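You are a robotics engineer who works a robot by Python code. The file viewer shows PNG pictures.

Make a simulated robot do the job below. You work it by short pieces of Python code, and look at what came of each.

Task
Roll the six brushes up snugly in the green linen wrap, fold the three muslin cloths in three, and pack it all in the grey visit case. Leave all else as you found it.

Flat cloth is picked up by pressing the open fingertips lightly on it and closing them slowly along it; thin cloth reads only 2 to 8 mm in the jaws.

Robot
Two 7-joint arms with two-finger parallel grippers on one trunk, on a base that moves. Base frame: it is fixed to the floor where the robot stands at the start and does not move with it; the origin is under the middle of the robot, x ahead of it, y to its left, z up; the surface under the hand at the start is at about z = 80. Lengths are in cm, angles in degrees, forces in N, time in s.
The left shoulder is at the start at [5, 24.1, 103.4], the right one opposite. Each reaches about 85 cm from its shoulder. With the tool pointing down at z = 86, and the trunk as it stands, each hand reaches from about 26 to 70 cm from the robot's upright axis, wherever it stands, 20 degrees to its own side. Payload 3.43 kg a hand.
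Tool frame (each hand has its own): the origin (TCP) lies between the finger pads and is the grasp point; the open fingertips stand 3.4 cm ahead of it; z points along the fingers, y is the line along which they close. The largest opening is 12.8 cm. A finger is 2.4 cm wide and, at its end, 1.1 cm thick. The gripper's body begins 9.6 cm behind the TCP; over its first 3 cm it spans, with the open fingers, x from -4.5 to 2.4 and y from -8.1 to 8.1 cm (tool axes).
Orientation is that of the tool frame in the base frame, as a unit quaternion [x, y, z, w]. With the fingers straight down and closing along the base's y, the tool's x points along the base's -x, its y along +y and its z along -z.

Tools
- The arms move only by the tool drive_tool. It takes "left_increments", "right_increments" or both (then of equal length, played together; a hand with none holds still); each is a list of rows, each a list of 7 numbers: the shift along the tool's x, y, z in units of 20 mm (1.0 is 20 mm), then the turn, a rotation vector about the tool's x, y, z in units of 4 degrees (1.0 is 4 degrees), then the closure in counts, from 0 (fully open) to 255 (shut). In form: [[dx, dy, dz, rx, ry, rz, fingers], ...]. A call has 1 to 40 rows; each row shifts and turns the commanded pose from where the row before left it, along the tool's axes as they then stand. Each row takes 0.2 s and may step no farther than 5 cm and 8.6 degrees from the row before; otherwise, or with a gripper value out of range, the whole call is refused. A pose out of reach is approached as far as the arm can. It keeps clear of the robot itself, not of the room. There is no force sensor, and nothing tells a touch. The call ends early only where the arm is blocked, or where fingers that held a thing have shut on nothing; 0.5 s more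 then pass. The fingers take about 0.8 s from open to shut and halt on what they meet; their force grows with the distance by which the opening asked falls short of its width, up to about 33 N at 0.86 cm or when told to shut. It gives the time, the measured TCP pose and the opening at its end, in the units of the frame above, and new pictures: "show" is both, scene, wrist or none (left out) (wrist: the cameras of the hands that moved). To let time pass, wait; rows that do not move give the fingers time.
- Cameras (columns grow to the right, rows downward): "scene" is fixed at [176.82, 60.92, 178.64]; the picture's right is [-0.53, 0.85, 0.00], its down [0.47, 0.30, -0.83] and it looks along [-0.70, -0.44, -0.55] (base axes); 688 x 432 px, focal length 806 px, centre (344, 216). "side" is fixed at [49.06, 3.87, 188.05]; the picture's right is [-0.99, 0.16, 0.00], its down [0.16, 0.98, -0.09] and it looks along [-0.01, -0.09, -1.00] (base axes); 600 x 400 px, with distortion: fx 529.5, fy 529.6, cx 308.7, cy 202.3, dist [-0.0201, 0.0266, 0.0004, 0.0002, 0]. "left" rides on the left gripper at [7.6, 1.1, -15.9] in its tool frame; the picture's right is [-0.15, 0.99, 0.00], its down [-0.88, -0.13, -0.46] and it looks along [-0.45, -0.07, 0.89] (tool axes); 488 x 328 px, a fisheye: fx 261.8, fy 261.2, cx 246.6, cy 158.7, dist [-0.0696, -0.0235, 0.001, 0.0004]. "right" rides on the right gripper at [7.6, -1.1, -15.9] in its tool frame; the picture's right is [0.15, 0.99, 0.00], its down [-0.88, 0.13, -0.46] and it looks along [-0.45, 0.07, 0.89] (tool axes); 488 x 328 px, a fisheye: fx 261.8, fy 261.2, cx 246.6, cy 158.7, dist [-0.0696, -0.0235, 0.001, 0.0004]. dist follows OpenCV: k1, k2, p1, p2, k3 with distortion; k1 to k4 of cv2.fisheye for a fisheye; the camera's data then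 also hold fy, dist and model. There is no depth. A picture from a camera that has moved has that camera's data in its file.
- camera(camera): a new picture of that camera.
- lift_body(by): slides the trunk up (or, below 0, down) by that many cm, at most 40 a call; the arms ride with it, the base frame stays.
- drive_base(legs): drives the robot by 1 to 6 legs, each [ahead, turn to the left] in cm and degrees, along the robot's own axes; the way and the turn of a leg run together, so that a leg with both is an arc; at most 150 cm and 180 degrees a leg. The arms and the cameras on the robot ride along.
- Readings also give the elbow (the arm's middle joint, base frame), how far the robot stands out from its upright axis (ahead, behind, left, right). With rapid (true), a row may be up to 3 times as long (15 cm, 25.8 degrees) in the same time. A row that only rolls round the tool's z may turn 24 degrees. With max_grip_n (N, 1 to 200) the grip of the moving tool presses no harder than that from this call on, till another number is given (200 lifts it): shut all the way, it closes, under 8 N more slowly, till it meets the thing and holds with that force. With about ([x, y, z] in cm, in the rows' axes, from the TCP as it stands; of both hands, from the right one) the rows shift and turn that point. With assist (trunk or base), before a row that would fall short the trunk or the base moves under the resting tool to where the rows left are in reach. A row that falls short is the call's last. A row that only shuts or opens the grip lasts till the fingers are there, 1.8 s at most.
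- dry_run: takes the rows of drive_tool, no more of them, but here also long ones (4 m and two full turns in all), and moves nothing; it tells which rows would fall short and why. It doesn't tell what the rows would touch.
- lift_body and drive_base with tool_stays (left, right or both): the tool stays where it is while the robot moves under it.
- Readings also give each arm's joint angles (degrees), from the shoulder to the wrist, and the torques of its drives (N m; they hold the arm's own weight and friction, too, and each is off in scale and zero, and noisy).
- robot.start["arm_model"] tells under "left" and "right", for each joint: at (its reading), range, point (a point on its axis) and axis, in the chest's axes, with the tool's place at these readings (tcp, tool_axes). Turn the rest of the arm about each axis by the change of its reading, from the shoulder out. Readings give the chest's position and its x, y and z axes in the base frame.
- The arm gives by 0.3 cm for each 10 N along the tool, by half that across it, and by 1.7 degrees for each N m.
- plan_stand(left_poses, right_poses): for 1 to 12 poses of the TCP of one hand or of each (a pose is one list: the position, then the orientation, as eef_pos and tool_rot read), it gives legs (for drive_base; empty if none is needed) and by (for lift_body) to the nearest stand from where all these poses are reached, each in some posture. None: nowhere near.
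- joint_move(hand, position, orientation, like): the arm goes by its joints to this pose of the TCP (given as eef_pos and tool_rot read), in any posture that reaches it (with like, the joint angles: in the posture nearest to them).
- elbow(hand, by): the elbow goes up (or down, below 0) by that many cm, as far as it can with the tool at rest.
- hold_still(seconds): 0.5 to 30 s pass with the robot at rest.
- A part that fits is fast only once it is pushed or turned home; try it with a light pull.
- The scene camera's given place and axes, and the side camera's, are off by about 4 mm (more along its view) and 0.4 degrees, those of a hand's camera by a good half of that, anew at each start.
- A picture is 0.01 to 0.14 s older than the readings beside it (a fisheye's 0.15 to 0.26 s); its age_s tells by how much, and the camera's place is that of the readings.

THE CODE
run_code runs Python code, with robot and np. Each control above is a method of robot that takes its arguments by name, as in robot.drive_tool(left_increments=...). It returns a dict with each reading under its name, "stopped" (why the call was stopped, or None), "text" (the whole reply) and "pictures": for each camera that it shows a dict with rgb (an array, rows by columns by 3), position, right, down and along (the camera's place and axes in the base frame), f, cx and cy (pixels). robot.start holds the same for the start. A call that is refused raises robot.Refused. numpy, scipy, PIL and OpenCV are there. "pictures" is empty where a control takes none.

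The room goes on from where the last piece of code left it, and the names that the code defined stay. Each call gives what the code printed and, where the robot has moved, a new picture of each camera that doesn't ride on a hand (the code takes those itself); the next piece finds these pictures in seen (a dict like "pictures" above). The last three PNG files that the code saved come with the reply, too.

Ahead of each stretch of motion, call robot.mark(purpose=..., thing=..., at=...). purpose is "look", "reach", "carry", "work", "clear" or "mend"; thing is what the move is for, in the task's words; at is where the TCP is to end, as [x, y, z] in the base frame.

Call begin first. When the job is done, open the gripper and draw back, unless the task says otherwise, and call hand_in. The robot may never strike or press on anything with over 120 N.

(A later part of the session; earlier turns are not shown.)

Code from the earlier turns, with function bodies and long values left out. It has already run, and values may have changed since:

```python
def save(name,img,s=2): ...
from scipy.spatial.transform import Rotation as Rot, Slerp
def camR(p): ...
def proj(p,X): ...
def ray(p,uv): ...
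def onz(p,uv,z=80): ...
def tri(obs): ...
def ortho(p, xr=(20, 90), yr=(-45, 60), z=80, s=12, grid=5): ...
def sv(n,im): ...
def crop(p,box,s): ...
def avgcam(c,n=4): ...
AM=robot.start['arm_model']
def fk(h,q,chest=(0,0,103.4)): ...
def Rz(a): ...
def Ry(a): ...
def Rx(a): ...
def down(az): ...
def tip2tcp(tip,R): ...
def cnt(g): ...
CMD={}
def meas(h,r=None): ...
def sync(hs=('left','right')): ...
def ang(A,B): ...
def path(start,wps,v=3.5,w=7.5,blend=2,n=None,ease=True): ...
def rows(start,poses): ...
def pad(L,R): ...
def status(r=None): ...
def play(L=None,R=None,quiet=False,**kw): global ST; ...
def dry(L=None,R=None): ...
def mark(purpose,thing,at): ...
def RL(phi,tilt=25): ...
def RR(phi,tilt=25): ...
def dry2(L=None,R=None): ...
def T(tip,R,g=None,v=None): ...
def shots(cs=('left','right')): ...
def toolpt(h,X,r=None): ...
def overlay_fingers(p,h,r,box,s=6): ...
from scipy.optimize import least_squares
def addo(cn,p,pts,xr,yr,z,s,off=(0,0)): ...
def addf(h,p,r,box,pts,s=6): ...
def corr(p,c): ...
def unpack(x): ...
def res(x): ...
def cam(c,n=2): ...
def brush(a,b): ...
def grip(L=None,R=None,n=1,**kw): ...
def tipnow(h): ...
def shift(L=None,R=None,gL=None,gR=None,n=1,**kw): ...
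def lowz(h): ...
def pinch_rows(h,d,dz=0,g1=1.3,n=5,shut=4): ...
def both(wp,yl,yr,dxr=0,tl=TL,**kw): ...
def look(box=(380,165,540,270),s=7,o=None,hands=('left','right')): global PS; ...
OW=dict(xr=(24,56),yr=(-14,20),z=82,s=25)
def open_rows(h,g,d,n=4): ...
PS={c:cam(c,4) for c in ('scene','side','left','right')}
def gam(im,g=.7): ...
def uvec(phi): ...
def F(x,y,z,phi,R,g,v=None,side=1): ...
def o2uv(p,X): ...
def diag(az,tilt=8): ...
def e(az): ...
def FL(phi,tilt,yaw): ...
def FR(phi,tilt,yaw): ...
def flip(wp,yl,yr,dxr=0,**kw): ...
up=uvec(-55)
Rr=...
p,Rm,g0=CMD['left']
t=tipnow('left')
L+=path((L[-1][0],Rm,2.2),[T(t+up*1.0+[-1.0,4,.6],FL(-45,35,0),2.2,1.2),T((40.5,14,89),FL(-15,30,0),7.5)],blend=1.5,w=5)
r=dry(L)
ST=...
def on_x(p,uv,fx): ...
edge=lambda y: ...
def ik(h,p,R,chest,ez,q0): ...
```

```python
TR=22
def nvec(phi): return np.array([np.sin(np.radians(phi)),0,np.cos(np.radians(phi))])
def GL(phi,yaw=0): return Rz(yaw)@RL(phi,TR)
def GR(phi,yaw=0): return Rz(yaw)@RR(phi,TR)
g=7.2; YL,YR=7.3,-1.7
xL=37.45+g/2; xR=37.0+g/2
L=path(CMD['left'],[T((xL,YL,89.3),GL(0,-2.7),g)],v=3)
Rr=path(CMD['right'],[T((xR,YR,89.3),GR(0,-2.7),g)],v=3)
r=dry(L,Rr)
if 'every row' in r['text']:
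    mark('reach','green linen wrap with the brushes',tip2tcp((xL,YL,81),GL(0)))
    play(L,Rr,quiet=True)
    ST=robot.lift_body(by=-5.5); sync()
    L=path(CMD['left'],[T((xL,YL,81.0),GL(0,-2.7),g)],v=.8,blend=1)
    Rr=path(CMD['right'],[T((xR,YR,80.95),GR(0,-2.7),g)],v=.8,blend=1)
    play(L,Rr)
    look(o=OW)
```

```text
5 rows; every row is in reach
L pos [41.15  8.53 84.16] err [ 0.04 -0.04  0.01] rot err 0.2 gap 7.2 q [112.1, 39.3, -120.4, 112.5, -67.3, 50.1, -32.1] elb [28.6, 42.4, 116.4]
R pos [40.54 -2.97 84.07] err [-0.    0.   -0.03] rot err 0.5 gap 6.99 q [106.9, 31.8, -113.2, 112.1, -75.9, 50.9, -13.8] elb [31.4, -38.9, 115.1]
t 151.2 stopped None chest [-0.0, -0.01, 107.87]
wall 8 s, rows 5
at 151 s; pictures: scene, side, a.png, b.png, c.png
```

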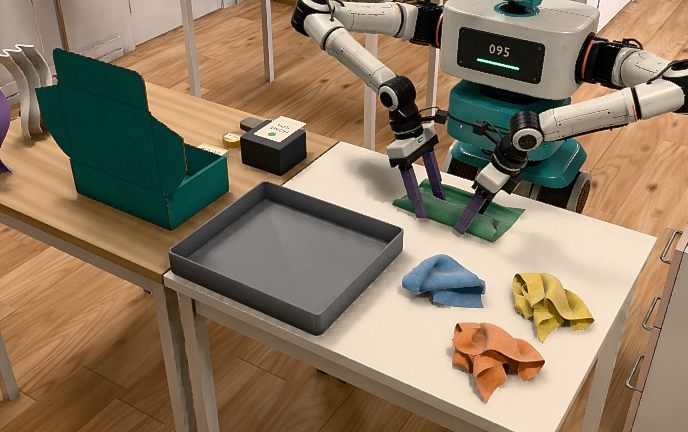

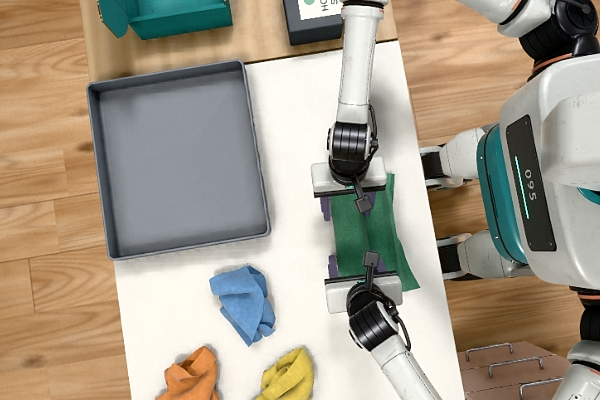

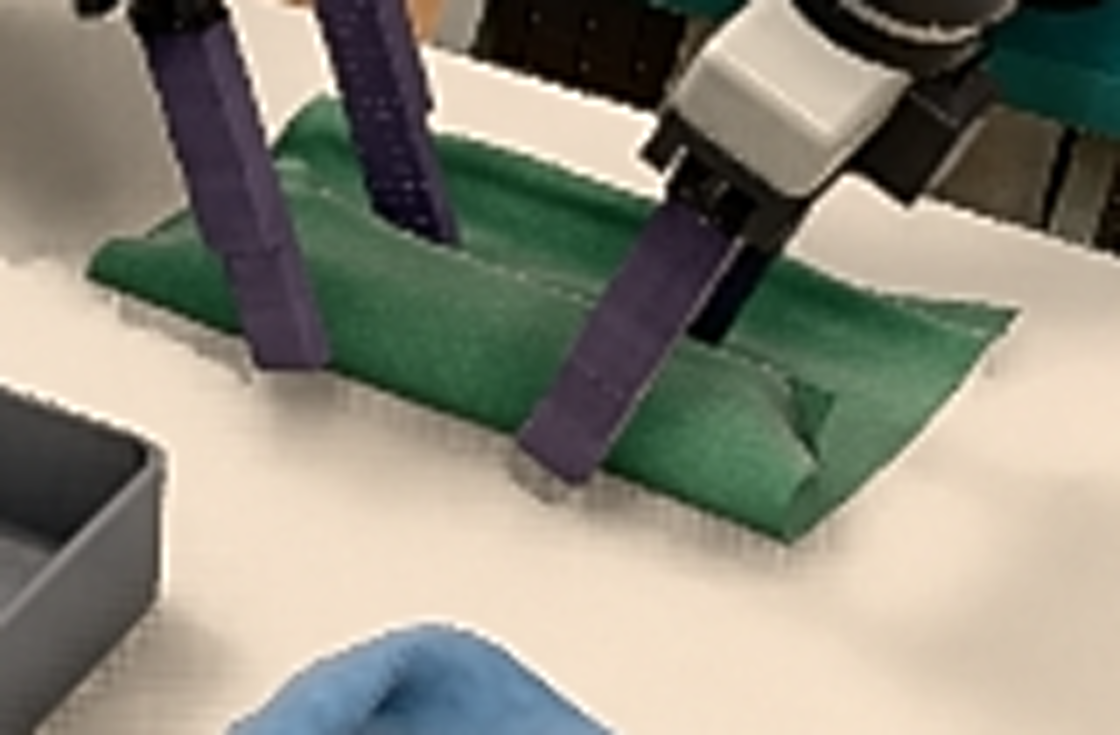

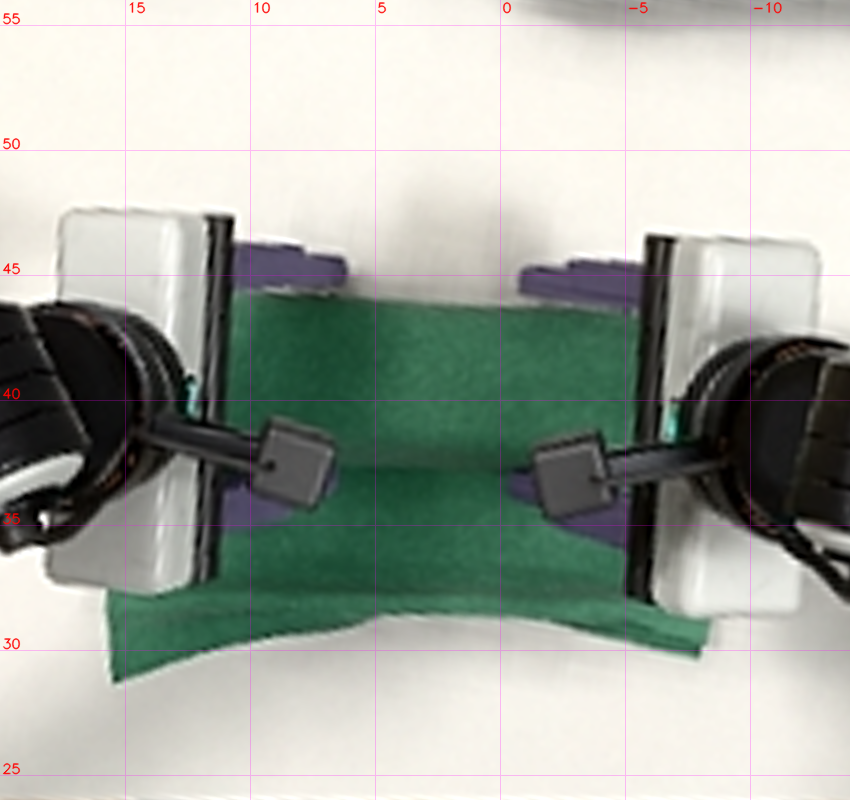

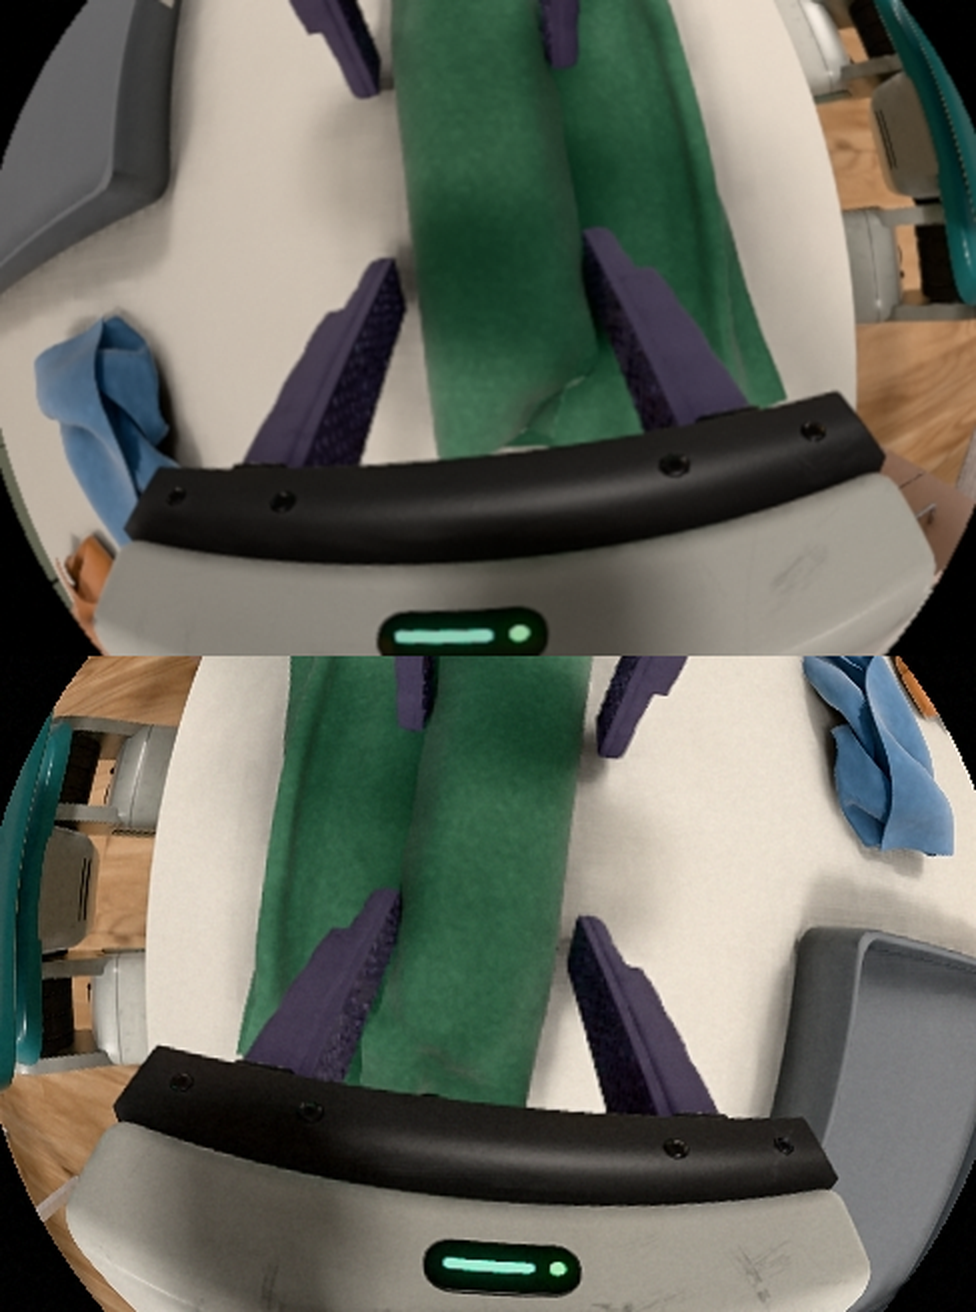

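```python
mark('work','green linen wrap with the brushes',CMD['left'][0])
grip(L=3.4,R=3.4,max_grip_n=10)
look(o=OW)
```

```text
L pos [41.18  8.54 84.14] err [ 0.07 -0.03 -0.01] rot err 0.2 gap 5.54 q [112.0, 39.3, -120.4, 112.5, -67.4, 50.0, -32.0] elb [28.6, 42.4, 116.3]
R pos [40.45 -2.94 84.06] err [-0.09  0.03 -0.04] rot err 0.1 gap 4.58 q [106.8, 32.1, -113.2, 112.5, -76.2, 50.5, -13.9] elb [31.3, -39.0, 115.0]
t 153.4 stopped None chest [-0.0, 0.0, 107.87]
wall 20 s, rows 1
at 154 s; pictures: scene, side, a.png, b.png, c.png
```

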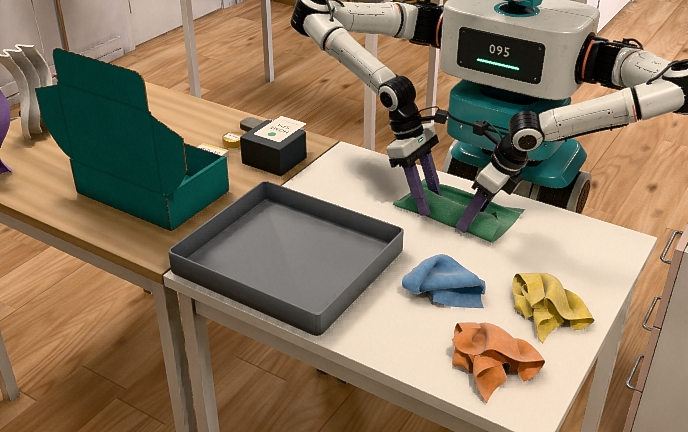

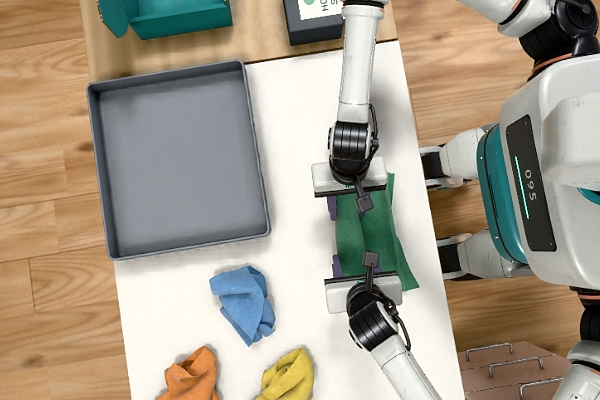

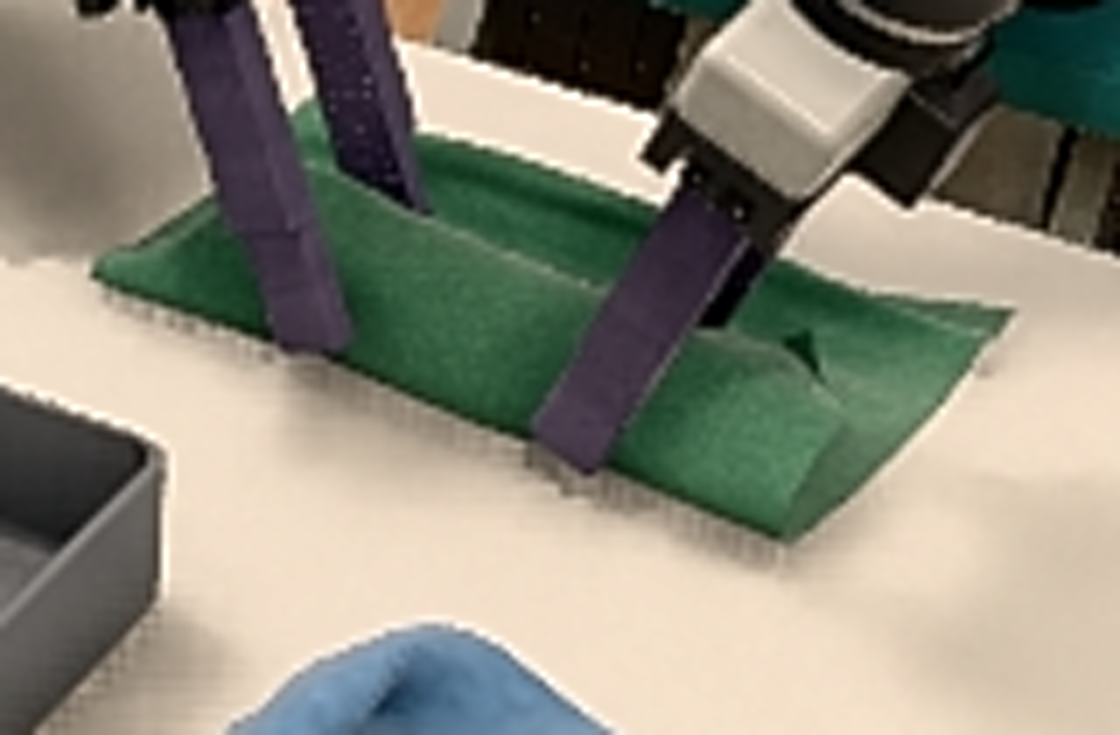

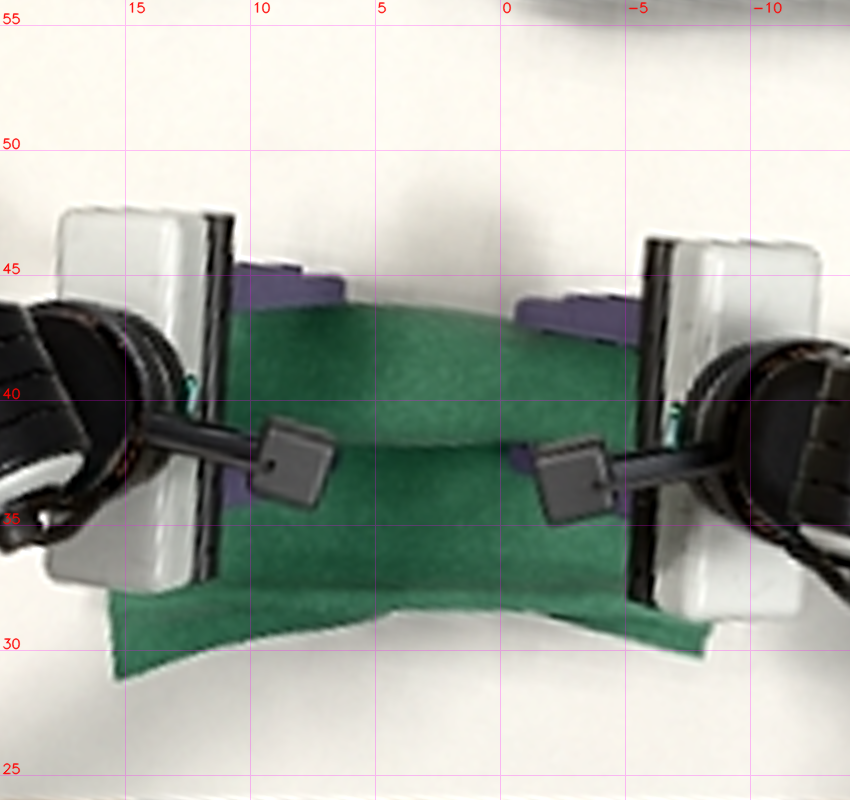

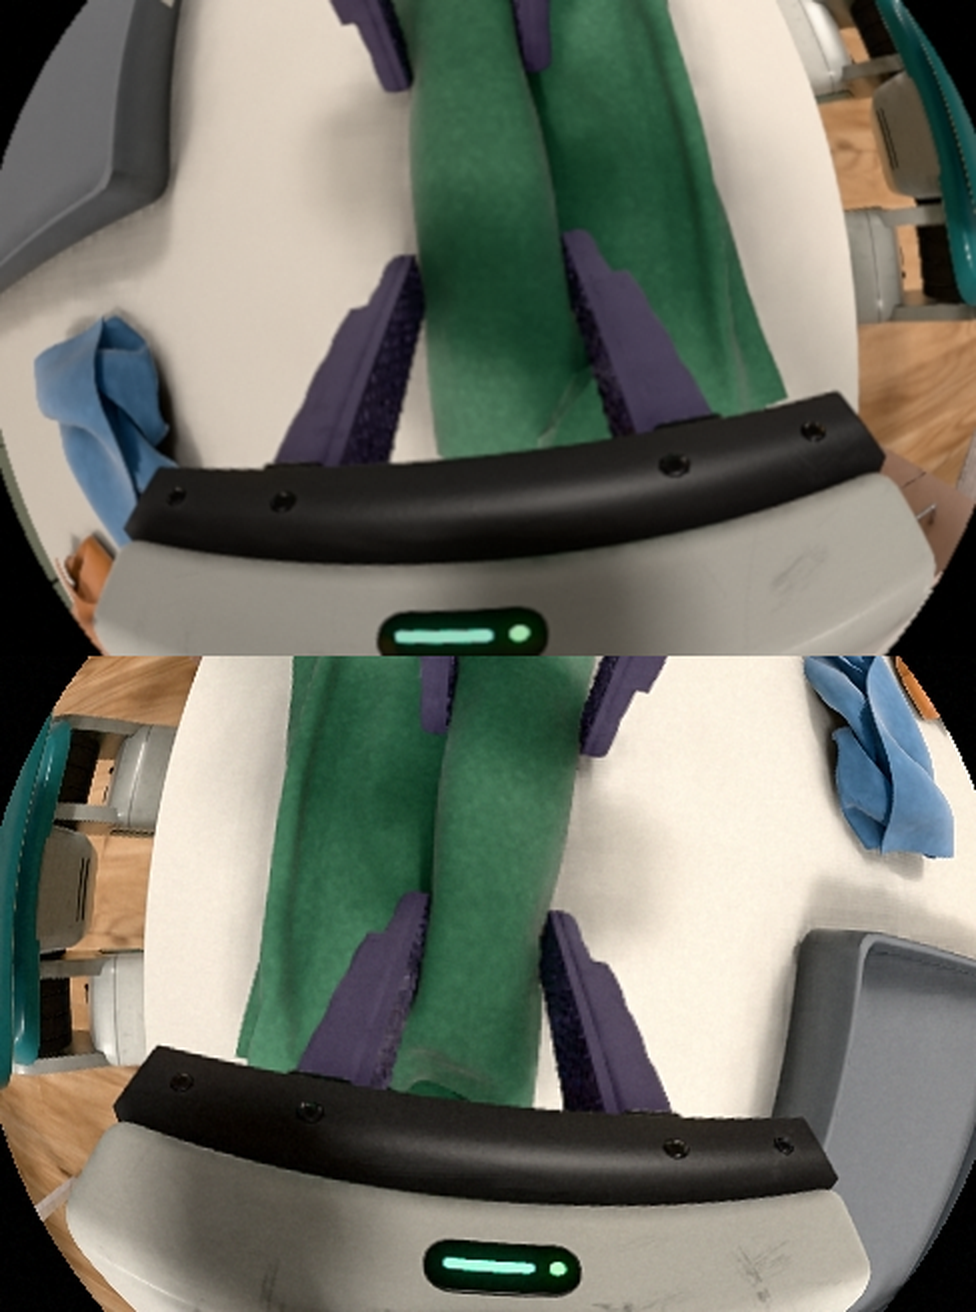

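```python
tL,tR=tipnow('left'),tipnow('right'); print(tL,tR)
wl=[];wr=[]
for f in (.2,.4,.6,.8,1):
    ph=-55*f; z=80.55+3.95*np.sin(np.radians(-ph))+.45*np.cos(np.radians(ph)); 
    wl.append(T((tL[0]+(45.3-tL[0])*f,YL,z),GL(ph,-2.7*(1-f)),3.4)); wr.append(T((tR[0]+(45.2-tR[0])*f,YR,z-.05*(1-f)),GR(ph,-2.7*(1-f)),3.4))
L=path(CMD['left'],wl,v=1,w=4.5,blend=1); Rr=path(CMD['right'],wr,v=1,w=4.5,blend=1,n=len(L))
r=dry(L,Rr)
if 'every row' in r['text']:
    mark('work','green linen wrap with the brushes',L[-1][0])
    play(L,Rr)
    look(o=OW)
```

```text
[41.05  7.3  81.  ] [40.6  -1.7  80.95]
14 rows; every row is in reach
STOPPED time_s: 155.0
left_eef_pos: [41.49, 8.65, 84.94]
left_tool_rot: [-0.659, 0.717, -0.223, -0.046]
left_finger_gap: 4.09
left_joint angles: [118.1, 41.7, -125.8, 124.7, -91.5, 40.4, -13.9]
left_joint torques: [10.9, -1.41, 6.17, -1.25, -0.12, -0.33, -0.06]
left_elbow: [26.9, 43.5, 118.3]
right_eef_pos: [40.98, -2.94, 84.95]
right_tool_rot: [0.685, 0.693, 0.22, -0.041]
right_finger_gap: 3.49
right_joint angles: [112.7, 31.7, -117.8, 122.7, -98.3, 45.3, 3.5]
right_joint torques: [12.09, 0.58, 6.21, -1.53, -0.32, -0.43, 0.06]
right_elbow: [30.5, -38.9, 117.6]
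left joints allow a turn about the tool's z of: [150.0, -180.0]
right joints allow a turn about the tool's z of: [170.0, -170.0]
trunk travel left (down, up): [-25.0, 15.1]
robot x, y, heading: [-0.2, -0.03, 0.1]
stands out: [46.0, 28.0, 51.0, 46.0]
chest position: [-0.01, 0.01, 107.89]
chest axes: [[1.0, 0.0, 0.0001], [0.0, 1.0, -0.0001], [-0.0001, 0.0001, 1.0]]
stopped in row 5 (left hand): the held thing left the tool; the commanded pose is now the measured one
L pos [41.49  8.65 84.94] err [-1.23  0.08 -0.91] rot err 40.0 gap 4.09 q [118.1, 41.7, -125.8, 124.7, -91.5, 40.4, -13.9] elb [26.9, 43.5, 118.3]
R pos [40.98 -2.94 84.95] err [-1.64  0.03 -0.9 ] rot err 40.7 gap 3.49 q [112.7, 31.7, -117.8, 122.7, -98.3, 45.3, 3.5] elb [30.5, -38.9, 117.6]
t 155.0 stopped stopped in row 5 (left hand): the held thing left the tool; the commanded pose is now the measured one chest [-0.01, 0.01, 107.89]
wall 14 s, rows 14
at 156 s; pictures: scene, side, a.png, b.png, c.png
```

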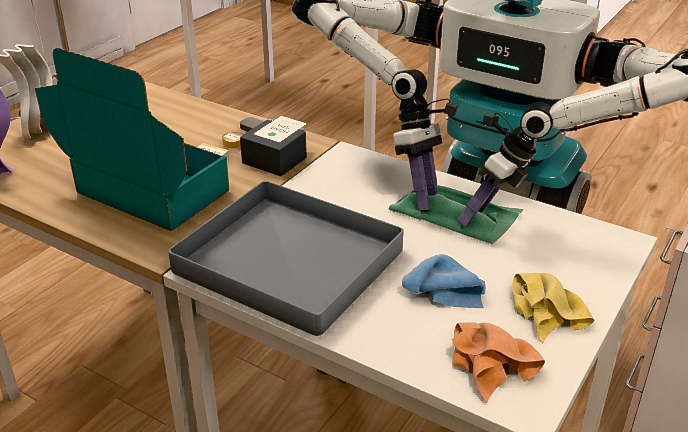

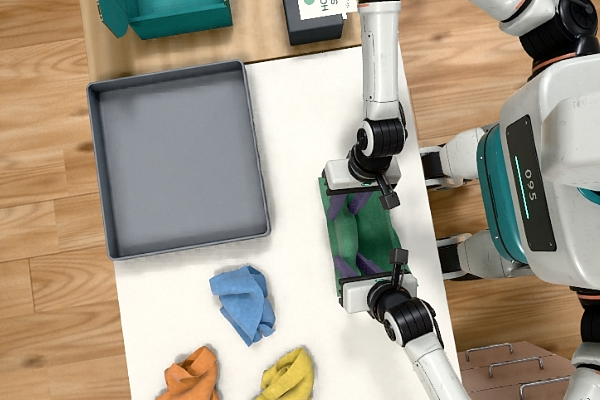

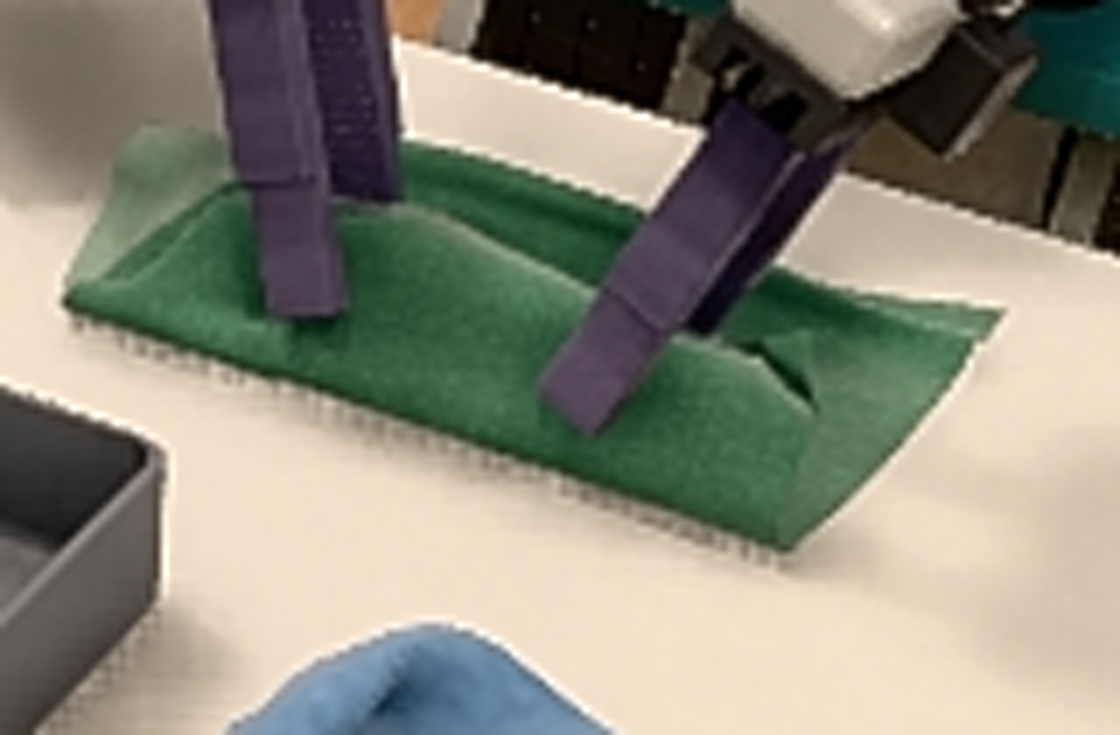

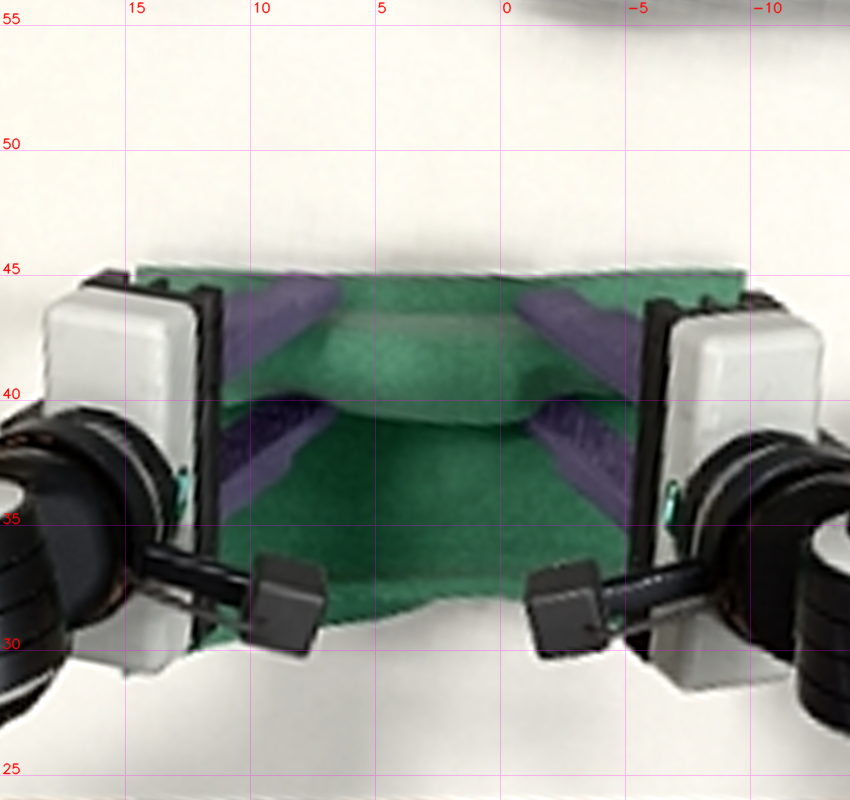

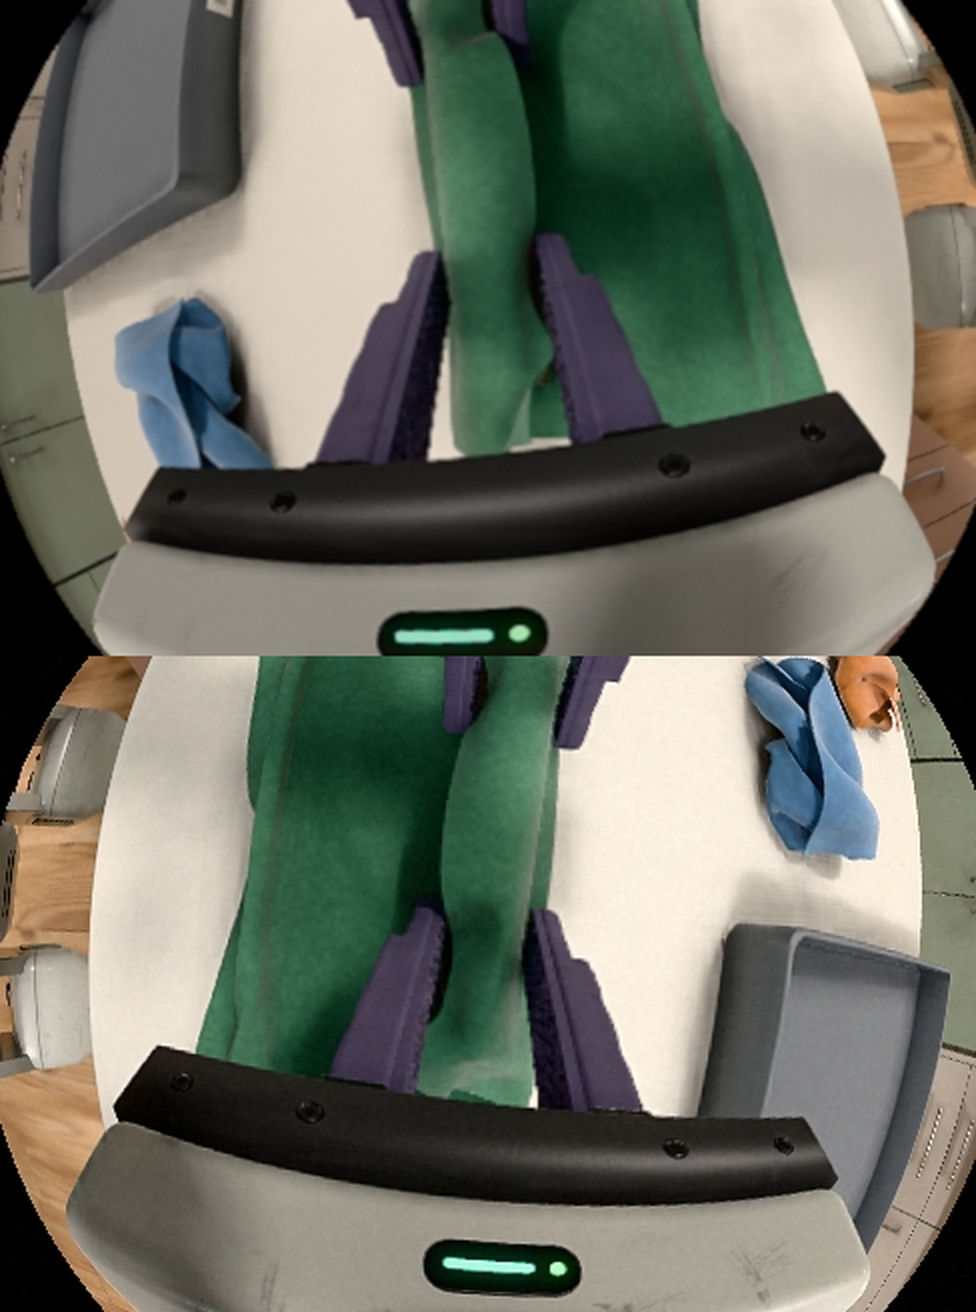

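```python
_play=play
def play(L=None,R=None,**kw):
    r=_play(L,R,**kw)
    if r['stopped']: sync([h for h,x in(('left',L),('right',R)) if x])
    return r
sync(); print(tipnow('left'),tipnow('right'))
PS={c:cam(c,3) for c in ('left','right')}
sv('b.png',np.hstack([gam(crop(PS['left'],(170,0,330,230),4.5)),gam(crop(PS['right'],(170,0,330,230),4.5))]))
tL,tR=tipnow('left'),tipnow('right')
L=path(CMD['left'],[T(tL+[-.3,0,.1],CMD['left'][1],5.2,.3),T(tL+[-.8,1.5,4],CMD['left'][1],5.2,1.5),T((38,14.5,87.5),GL(-5),5.2)],blend=1)
Rr=path(CMD['right'],[T(tR+[-.3,0,.1],CMD['right'][1],5.2,.3),T(tR+[-.8,-1.5,4],CMD['right'][1],5.2,1.5),T((38,-9.5,87.5),GR(-5),5.2)],blend=1)
r=dry(L,Rr)
if 'every row' in r['text']:
    mark('mend','green linen wrap',L[-1][0])
    play(L,Rr)
    look()
```

```text
[42.2648634   7.35688402 81.89247022] [41.81192181 -1.71174743 81.89070241]
7 rows; every row is in reach
L pos [37.69 15.78 90.64] err [-0.04  0.01 -0.  ] rot err 0.3 gap 5.19 q [126.0, 58.7, -121.8, 126.3, -68.0, 57.9, -32.7] elb [19.8, 49.7, 117.3]
R pos [ 37.67 -10.8   90.71] err [-0.06 -0.03  0.07] rot err 0.2 gap 5.19 q [119.2, 50.4, -113.5, 125.6, -71.4, 57.0, -22.4] elb [23.9, -46.8, 117.5]
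t 157.5 stopped None chest [-0.01, -0.0, 107.86]
wall 11 s, rows 7
at 157 s; pictures: scene, side, b.png, a.png, c.png
```

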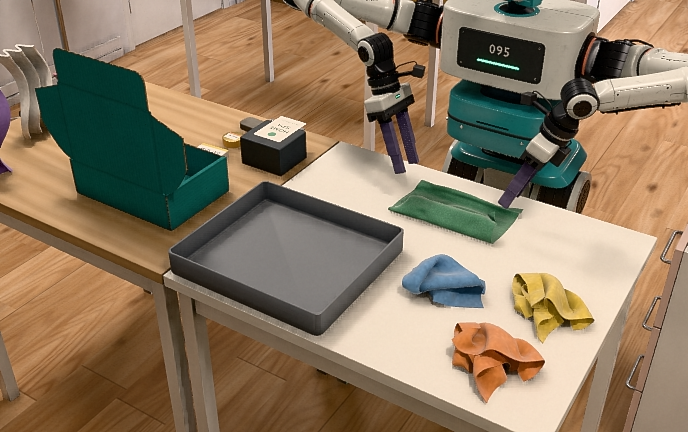

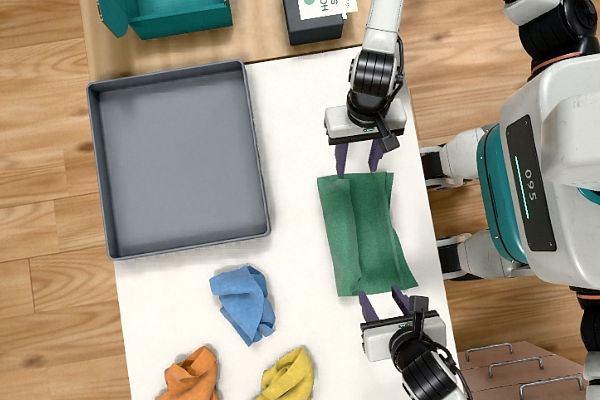

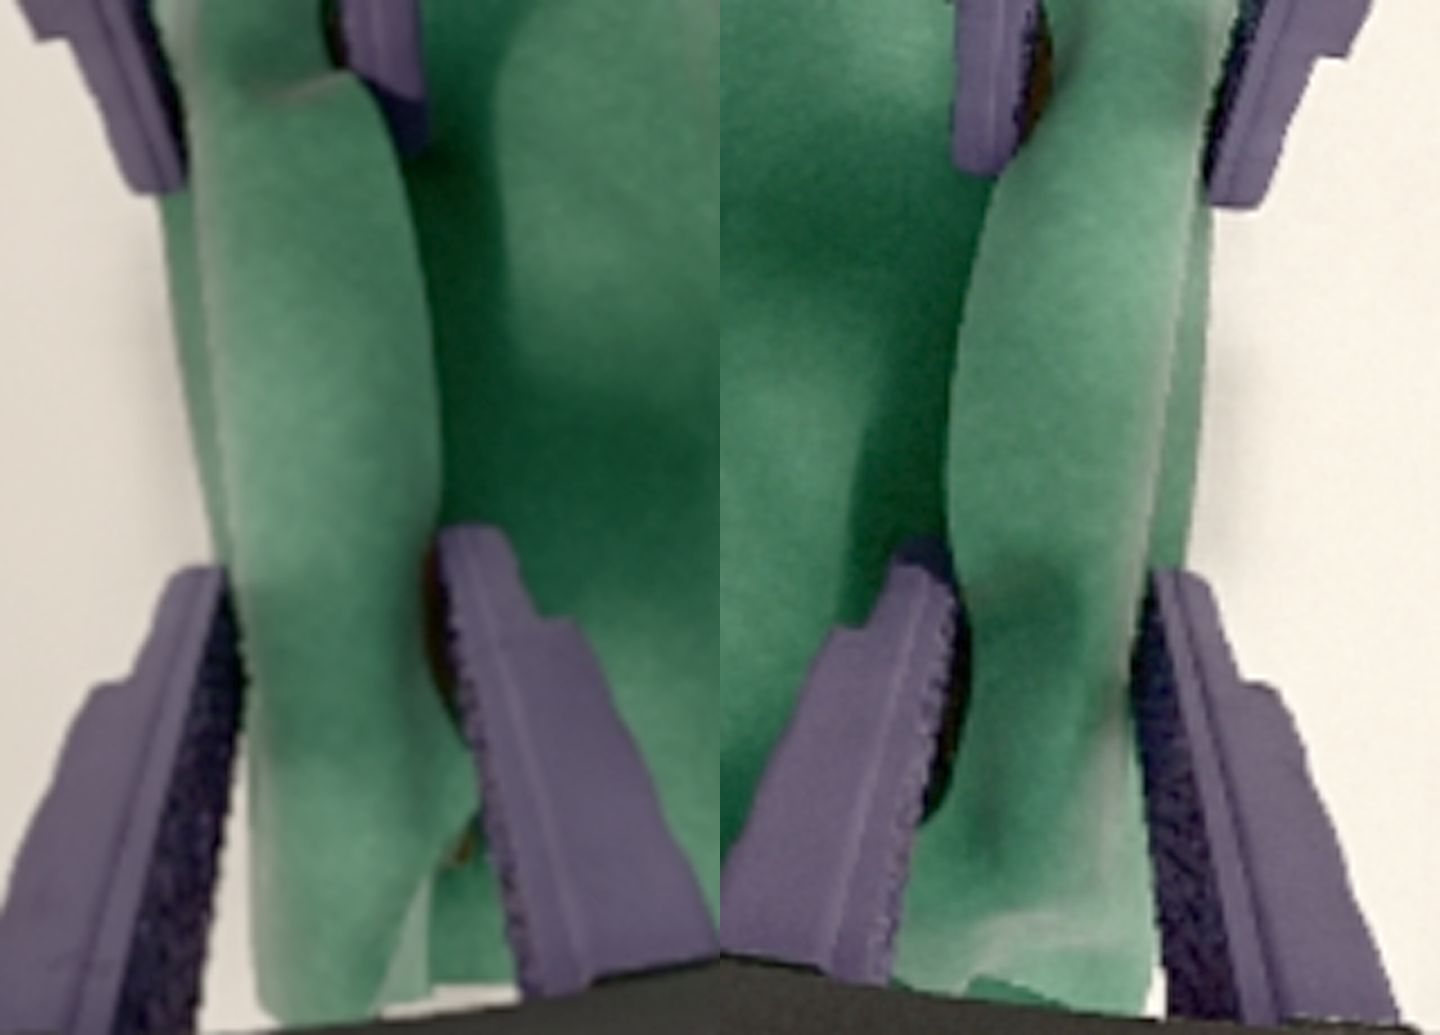

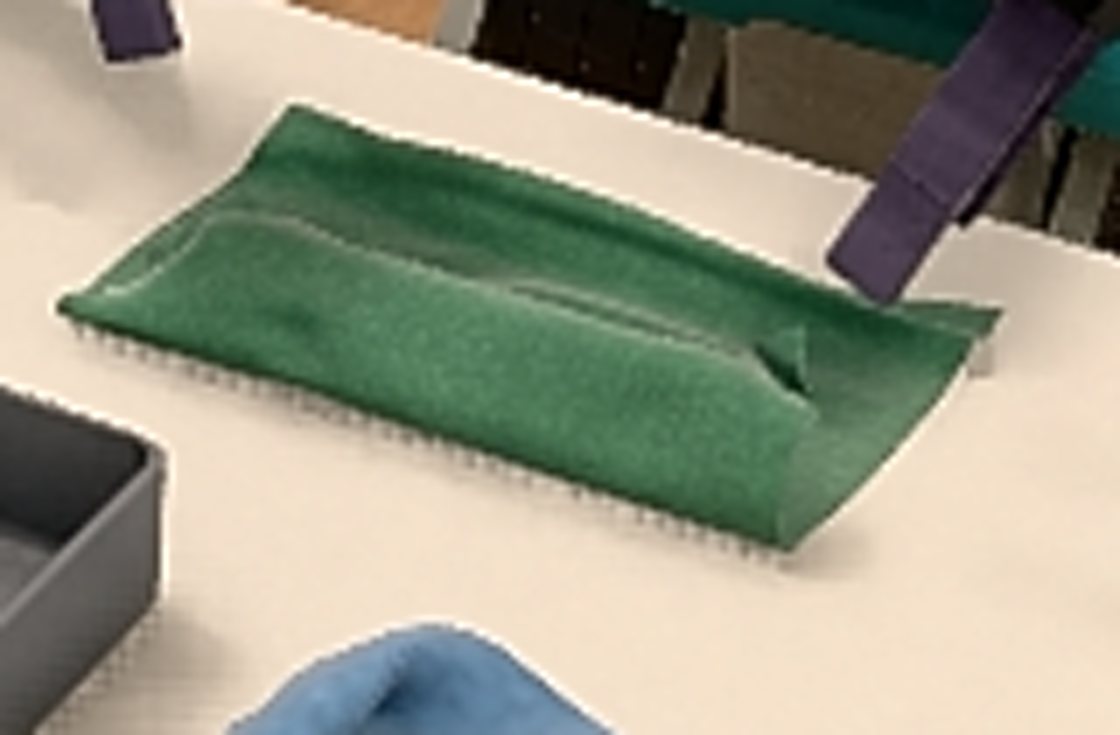

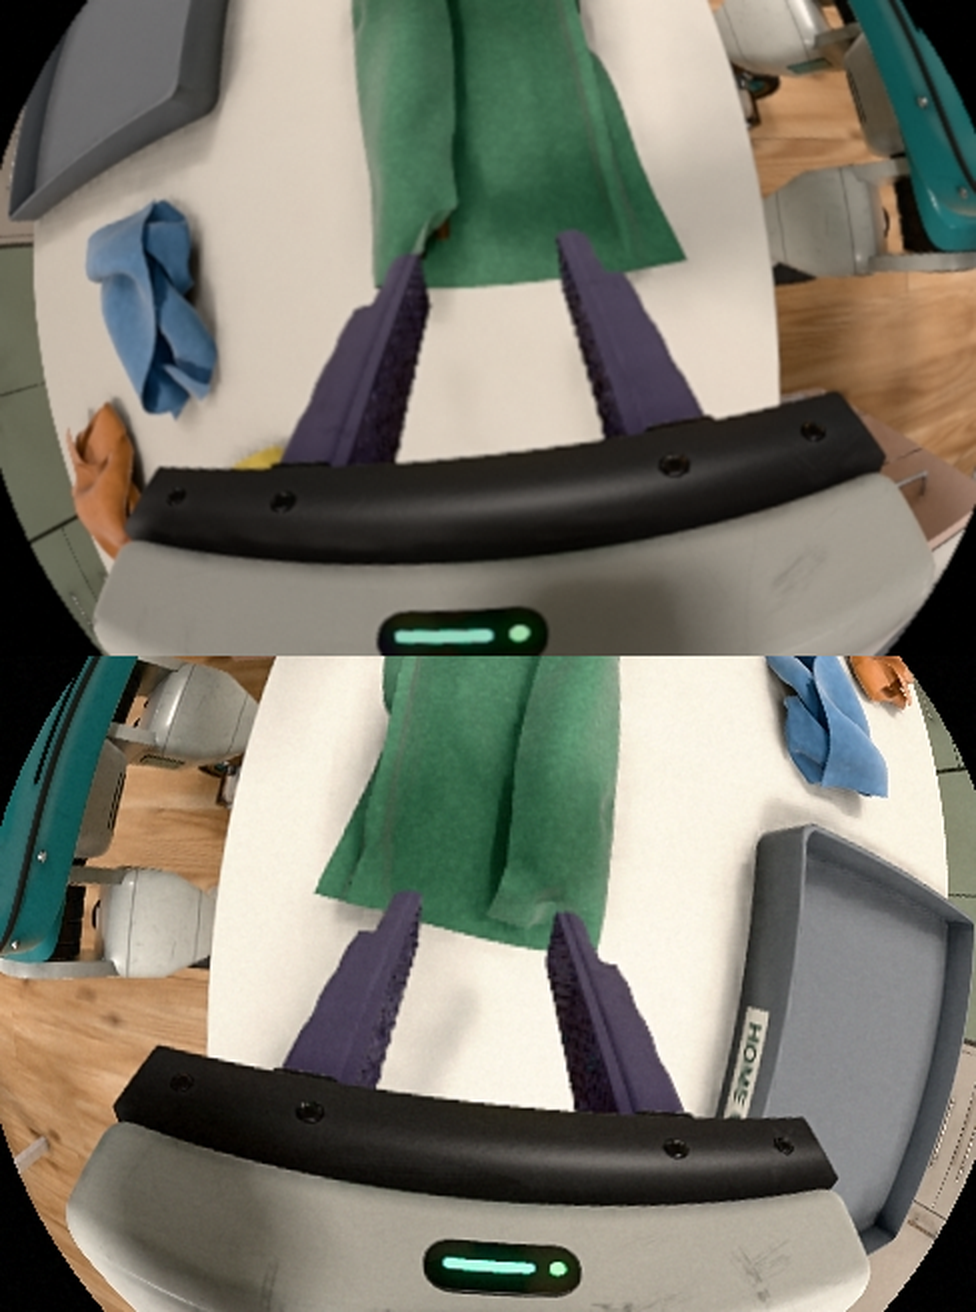

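```python
PS={c:cam(c,4) for c in ('scene','side','left','right')}
sv('a.png',gam(ortho(PS['side'],xr=(26,49),yr=(-13,19),z=81,s=40,grid=1),.8))
sv('b.png',gam(ortho(PS['left'],xr=(26,49),yr=(-13,19),z=81,s=40,grid=1),.8))
sv('c.png',gam(ortho(PS['right'],xr=(26,49),yr=(-13,19),z=81,s=40,grid=1),.9))
```

```text
at 157 s; pictures: a.png, b.png, c.png
```

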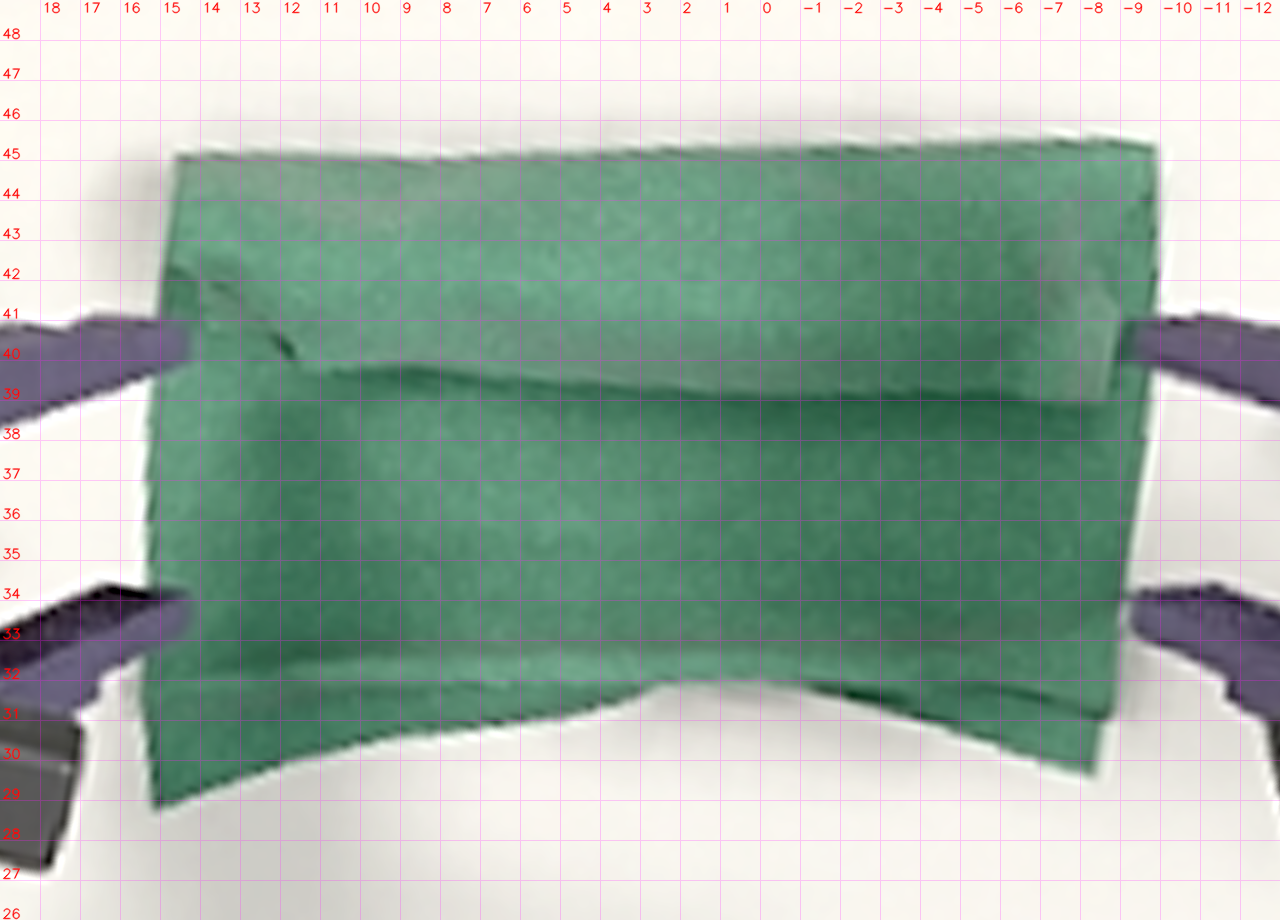

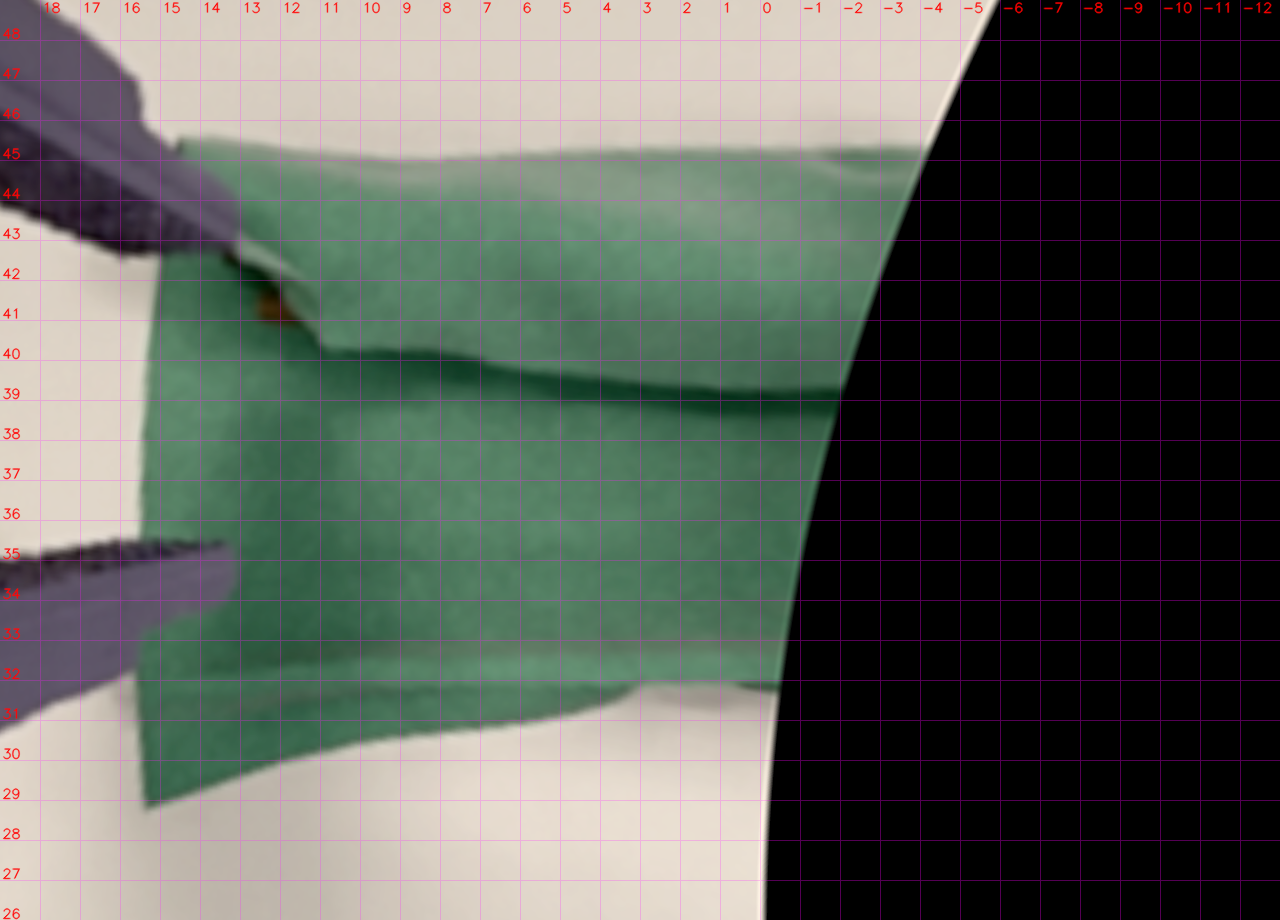

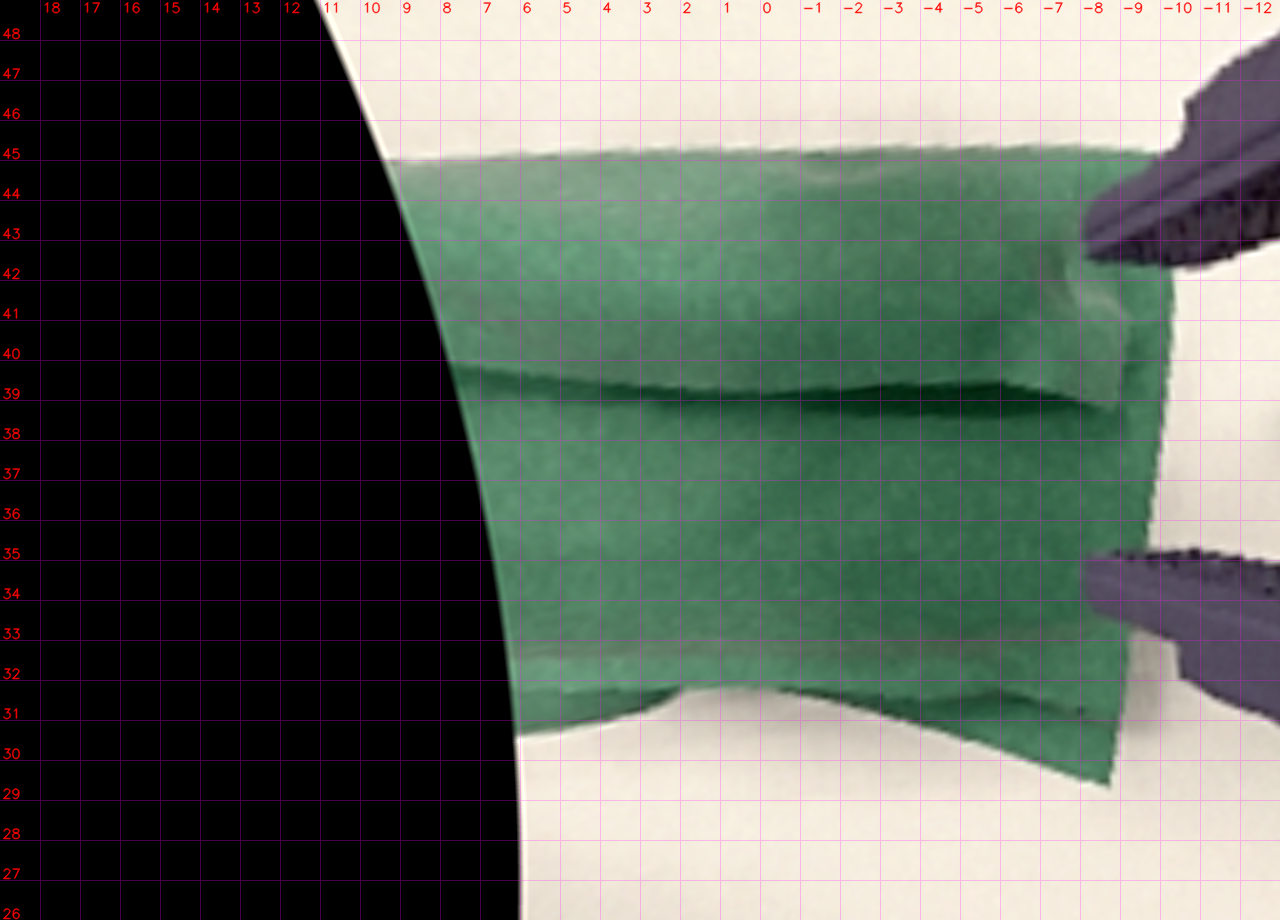

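```python
for u,v in[(230,214),(400,255),(520,290),(700,335)]:
    print(on_x(PS['scene'],(380+(u+.5)/7-.5,165+(v+.5)/7-.5),lambda y:41.3).round(2))
L=path(CMD['left'],[T((29.6,13.4,83.5),GL(0),0),T((29.6,13.4,80.42),GL(0),0,1)],v=3)
Rr=path(CMD['right'],[T((29.8,-6.8,83.5),GR(0),0),T((29.8,-6.8,80.36),GR(0),0,1)],v=3,n=len(L))
L=[(a,b,0) for a,b,c in L]; Rr=[(a,b,0) for a,b,c in Rr]
L2=path(L[-1],[T((27.7,13.7,80.42),GL(0),0,.5)],blend=1); R2=path(Rr[-1],[T((27.6,-7.1,80.36),GR(0),0,.5)],blend=1,n=len(L2))
r=dry(L+L2,Rr+R2)
if 'every row' in r['text']:
    mark('work','green linen wrap',L2[-1][0])
    play(L+L[-1:]+L2,Rr+Rr[-1:]+R2,max_grip_n=15)
    look(o=OW)
```

```text
[41.3  -6.08 83.36]
[41.3  -0.13 83.85]
[41.3   3.98 83.98]
[41.3   9.95 84.42]
14 rows; every row is in reach
L pos [27.82 14.94 83.72] err [ 0.12 -0.03  0.15] rot err 0.3 gap 0.15 q [115.1, 65.0, -123.6, 143.5, -85.8, 54.0, -17.1] elb [18.7, 51.5, 113.2]
R pos [27.67 -8.35 83.75] err [0.07 0.02 0.24] rot err 0.5 gap 0.0 q [113.2, 46.8, -120.2, 141.9, -90.9, 47.4, 1.6] elb [26.0, -45.5, 115.9]
t 161.0 stopped None chest [-0.01, -0.0, 107.97]
wall 17 s, rows 15
at 161 s; pictures: scene, side, a.png, b.png, c.png
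```

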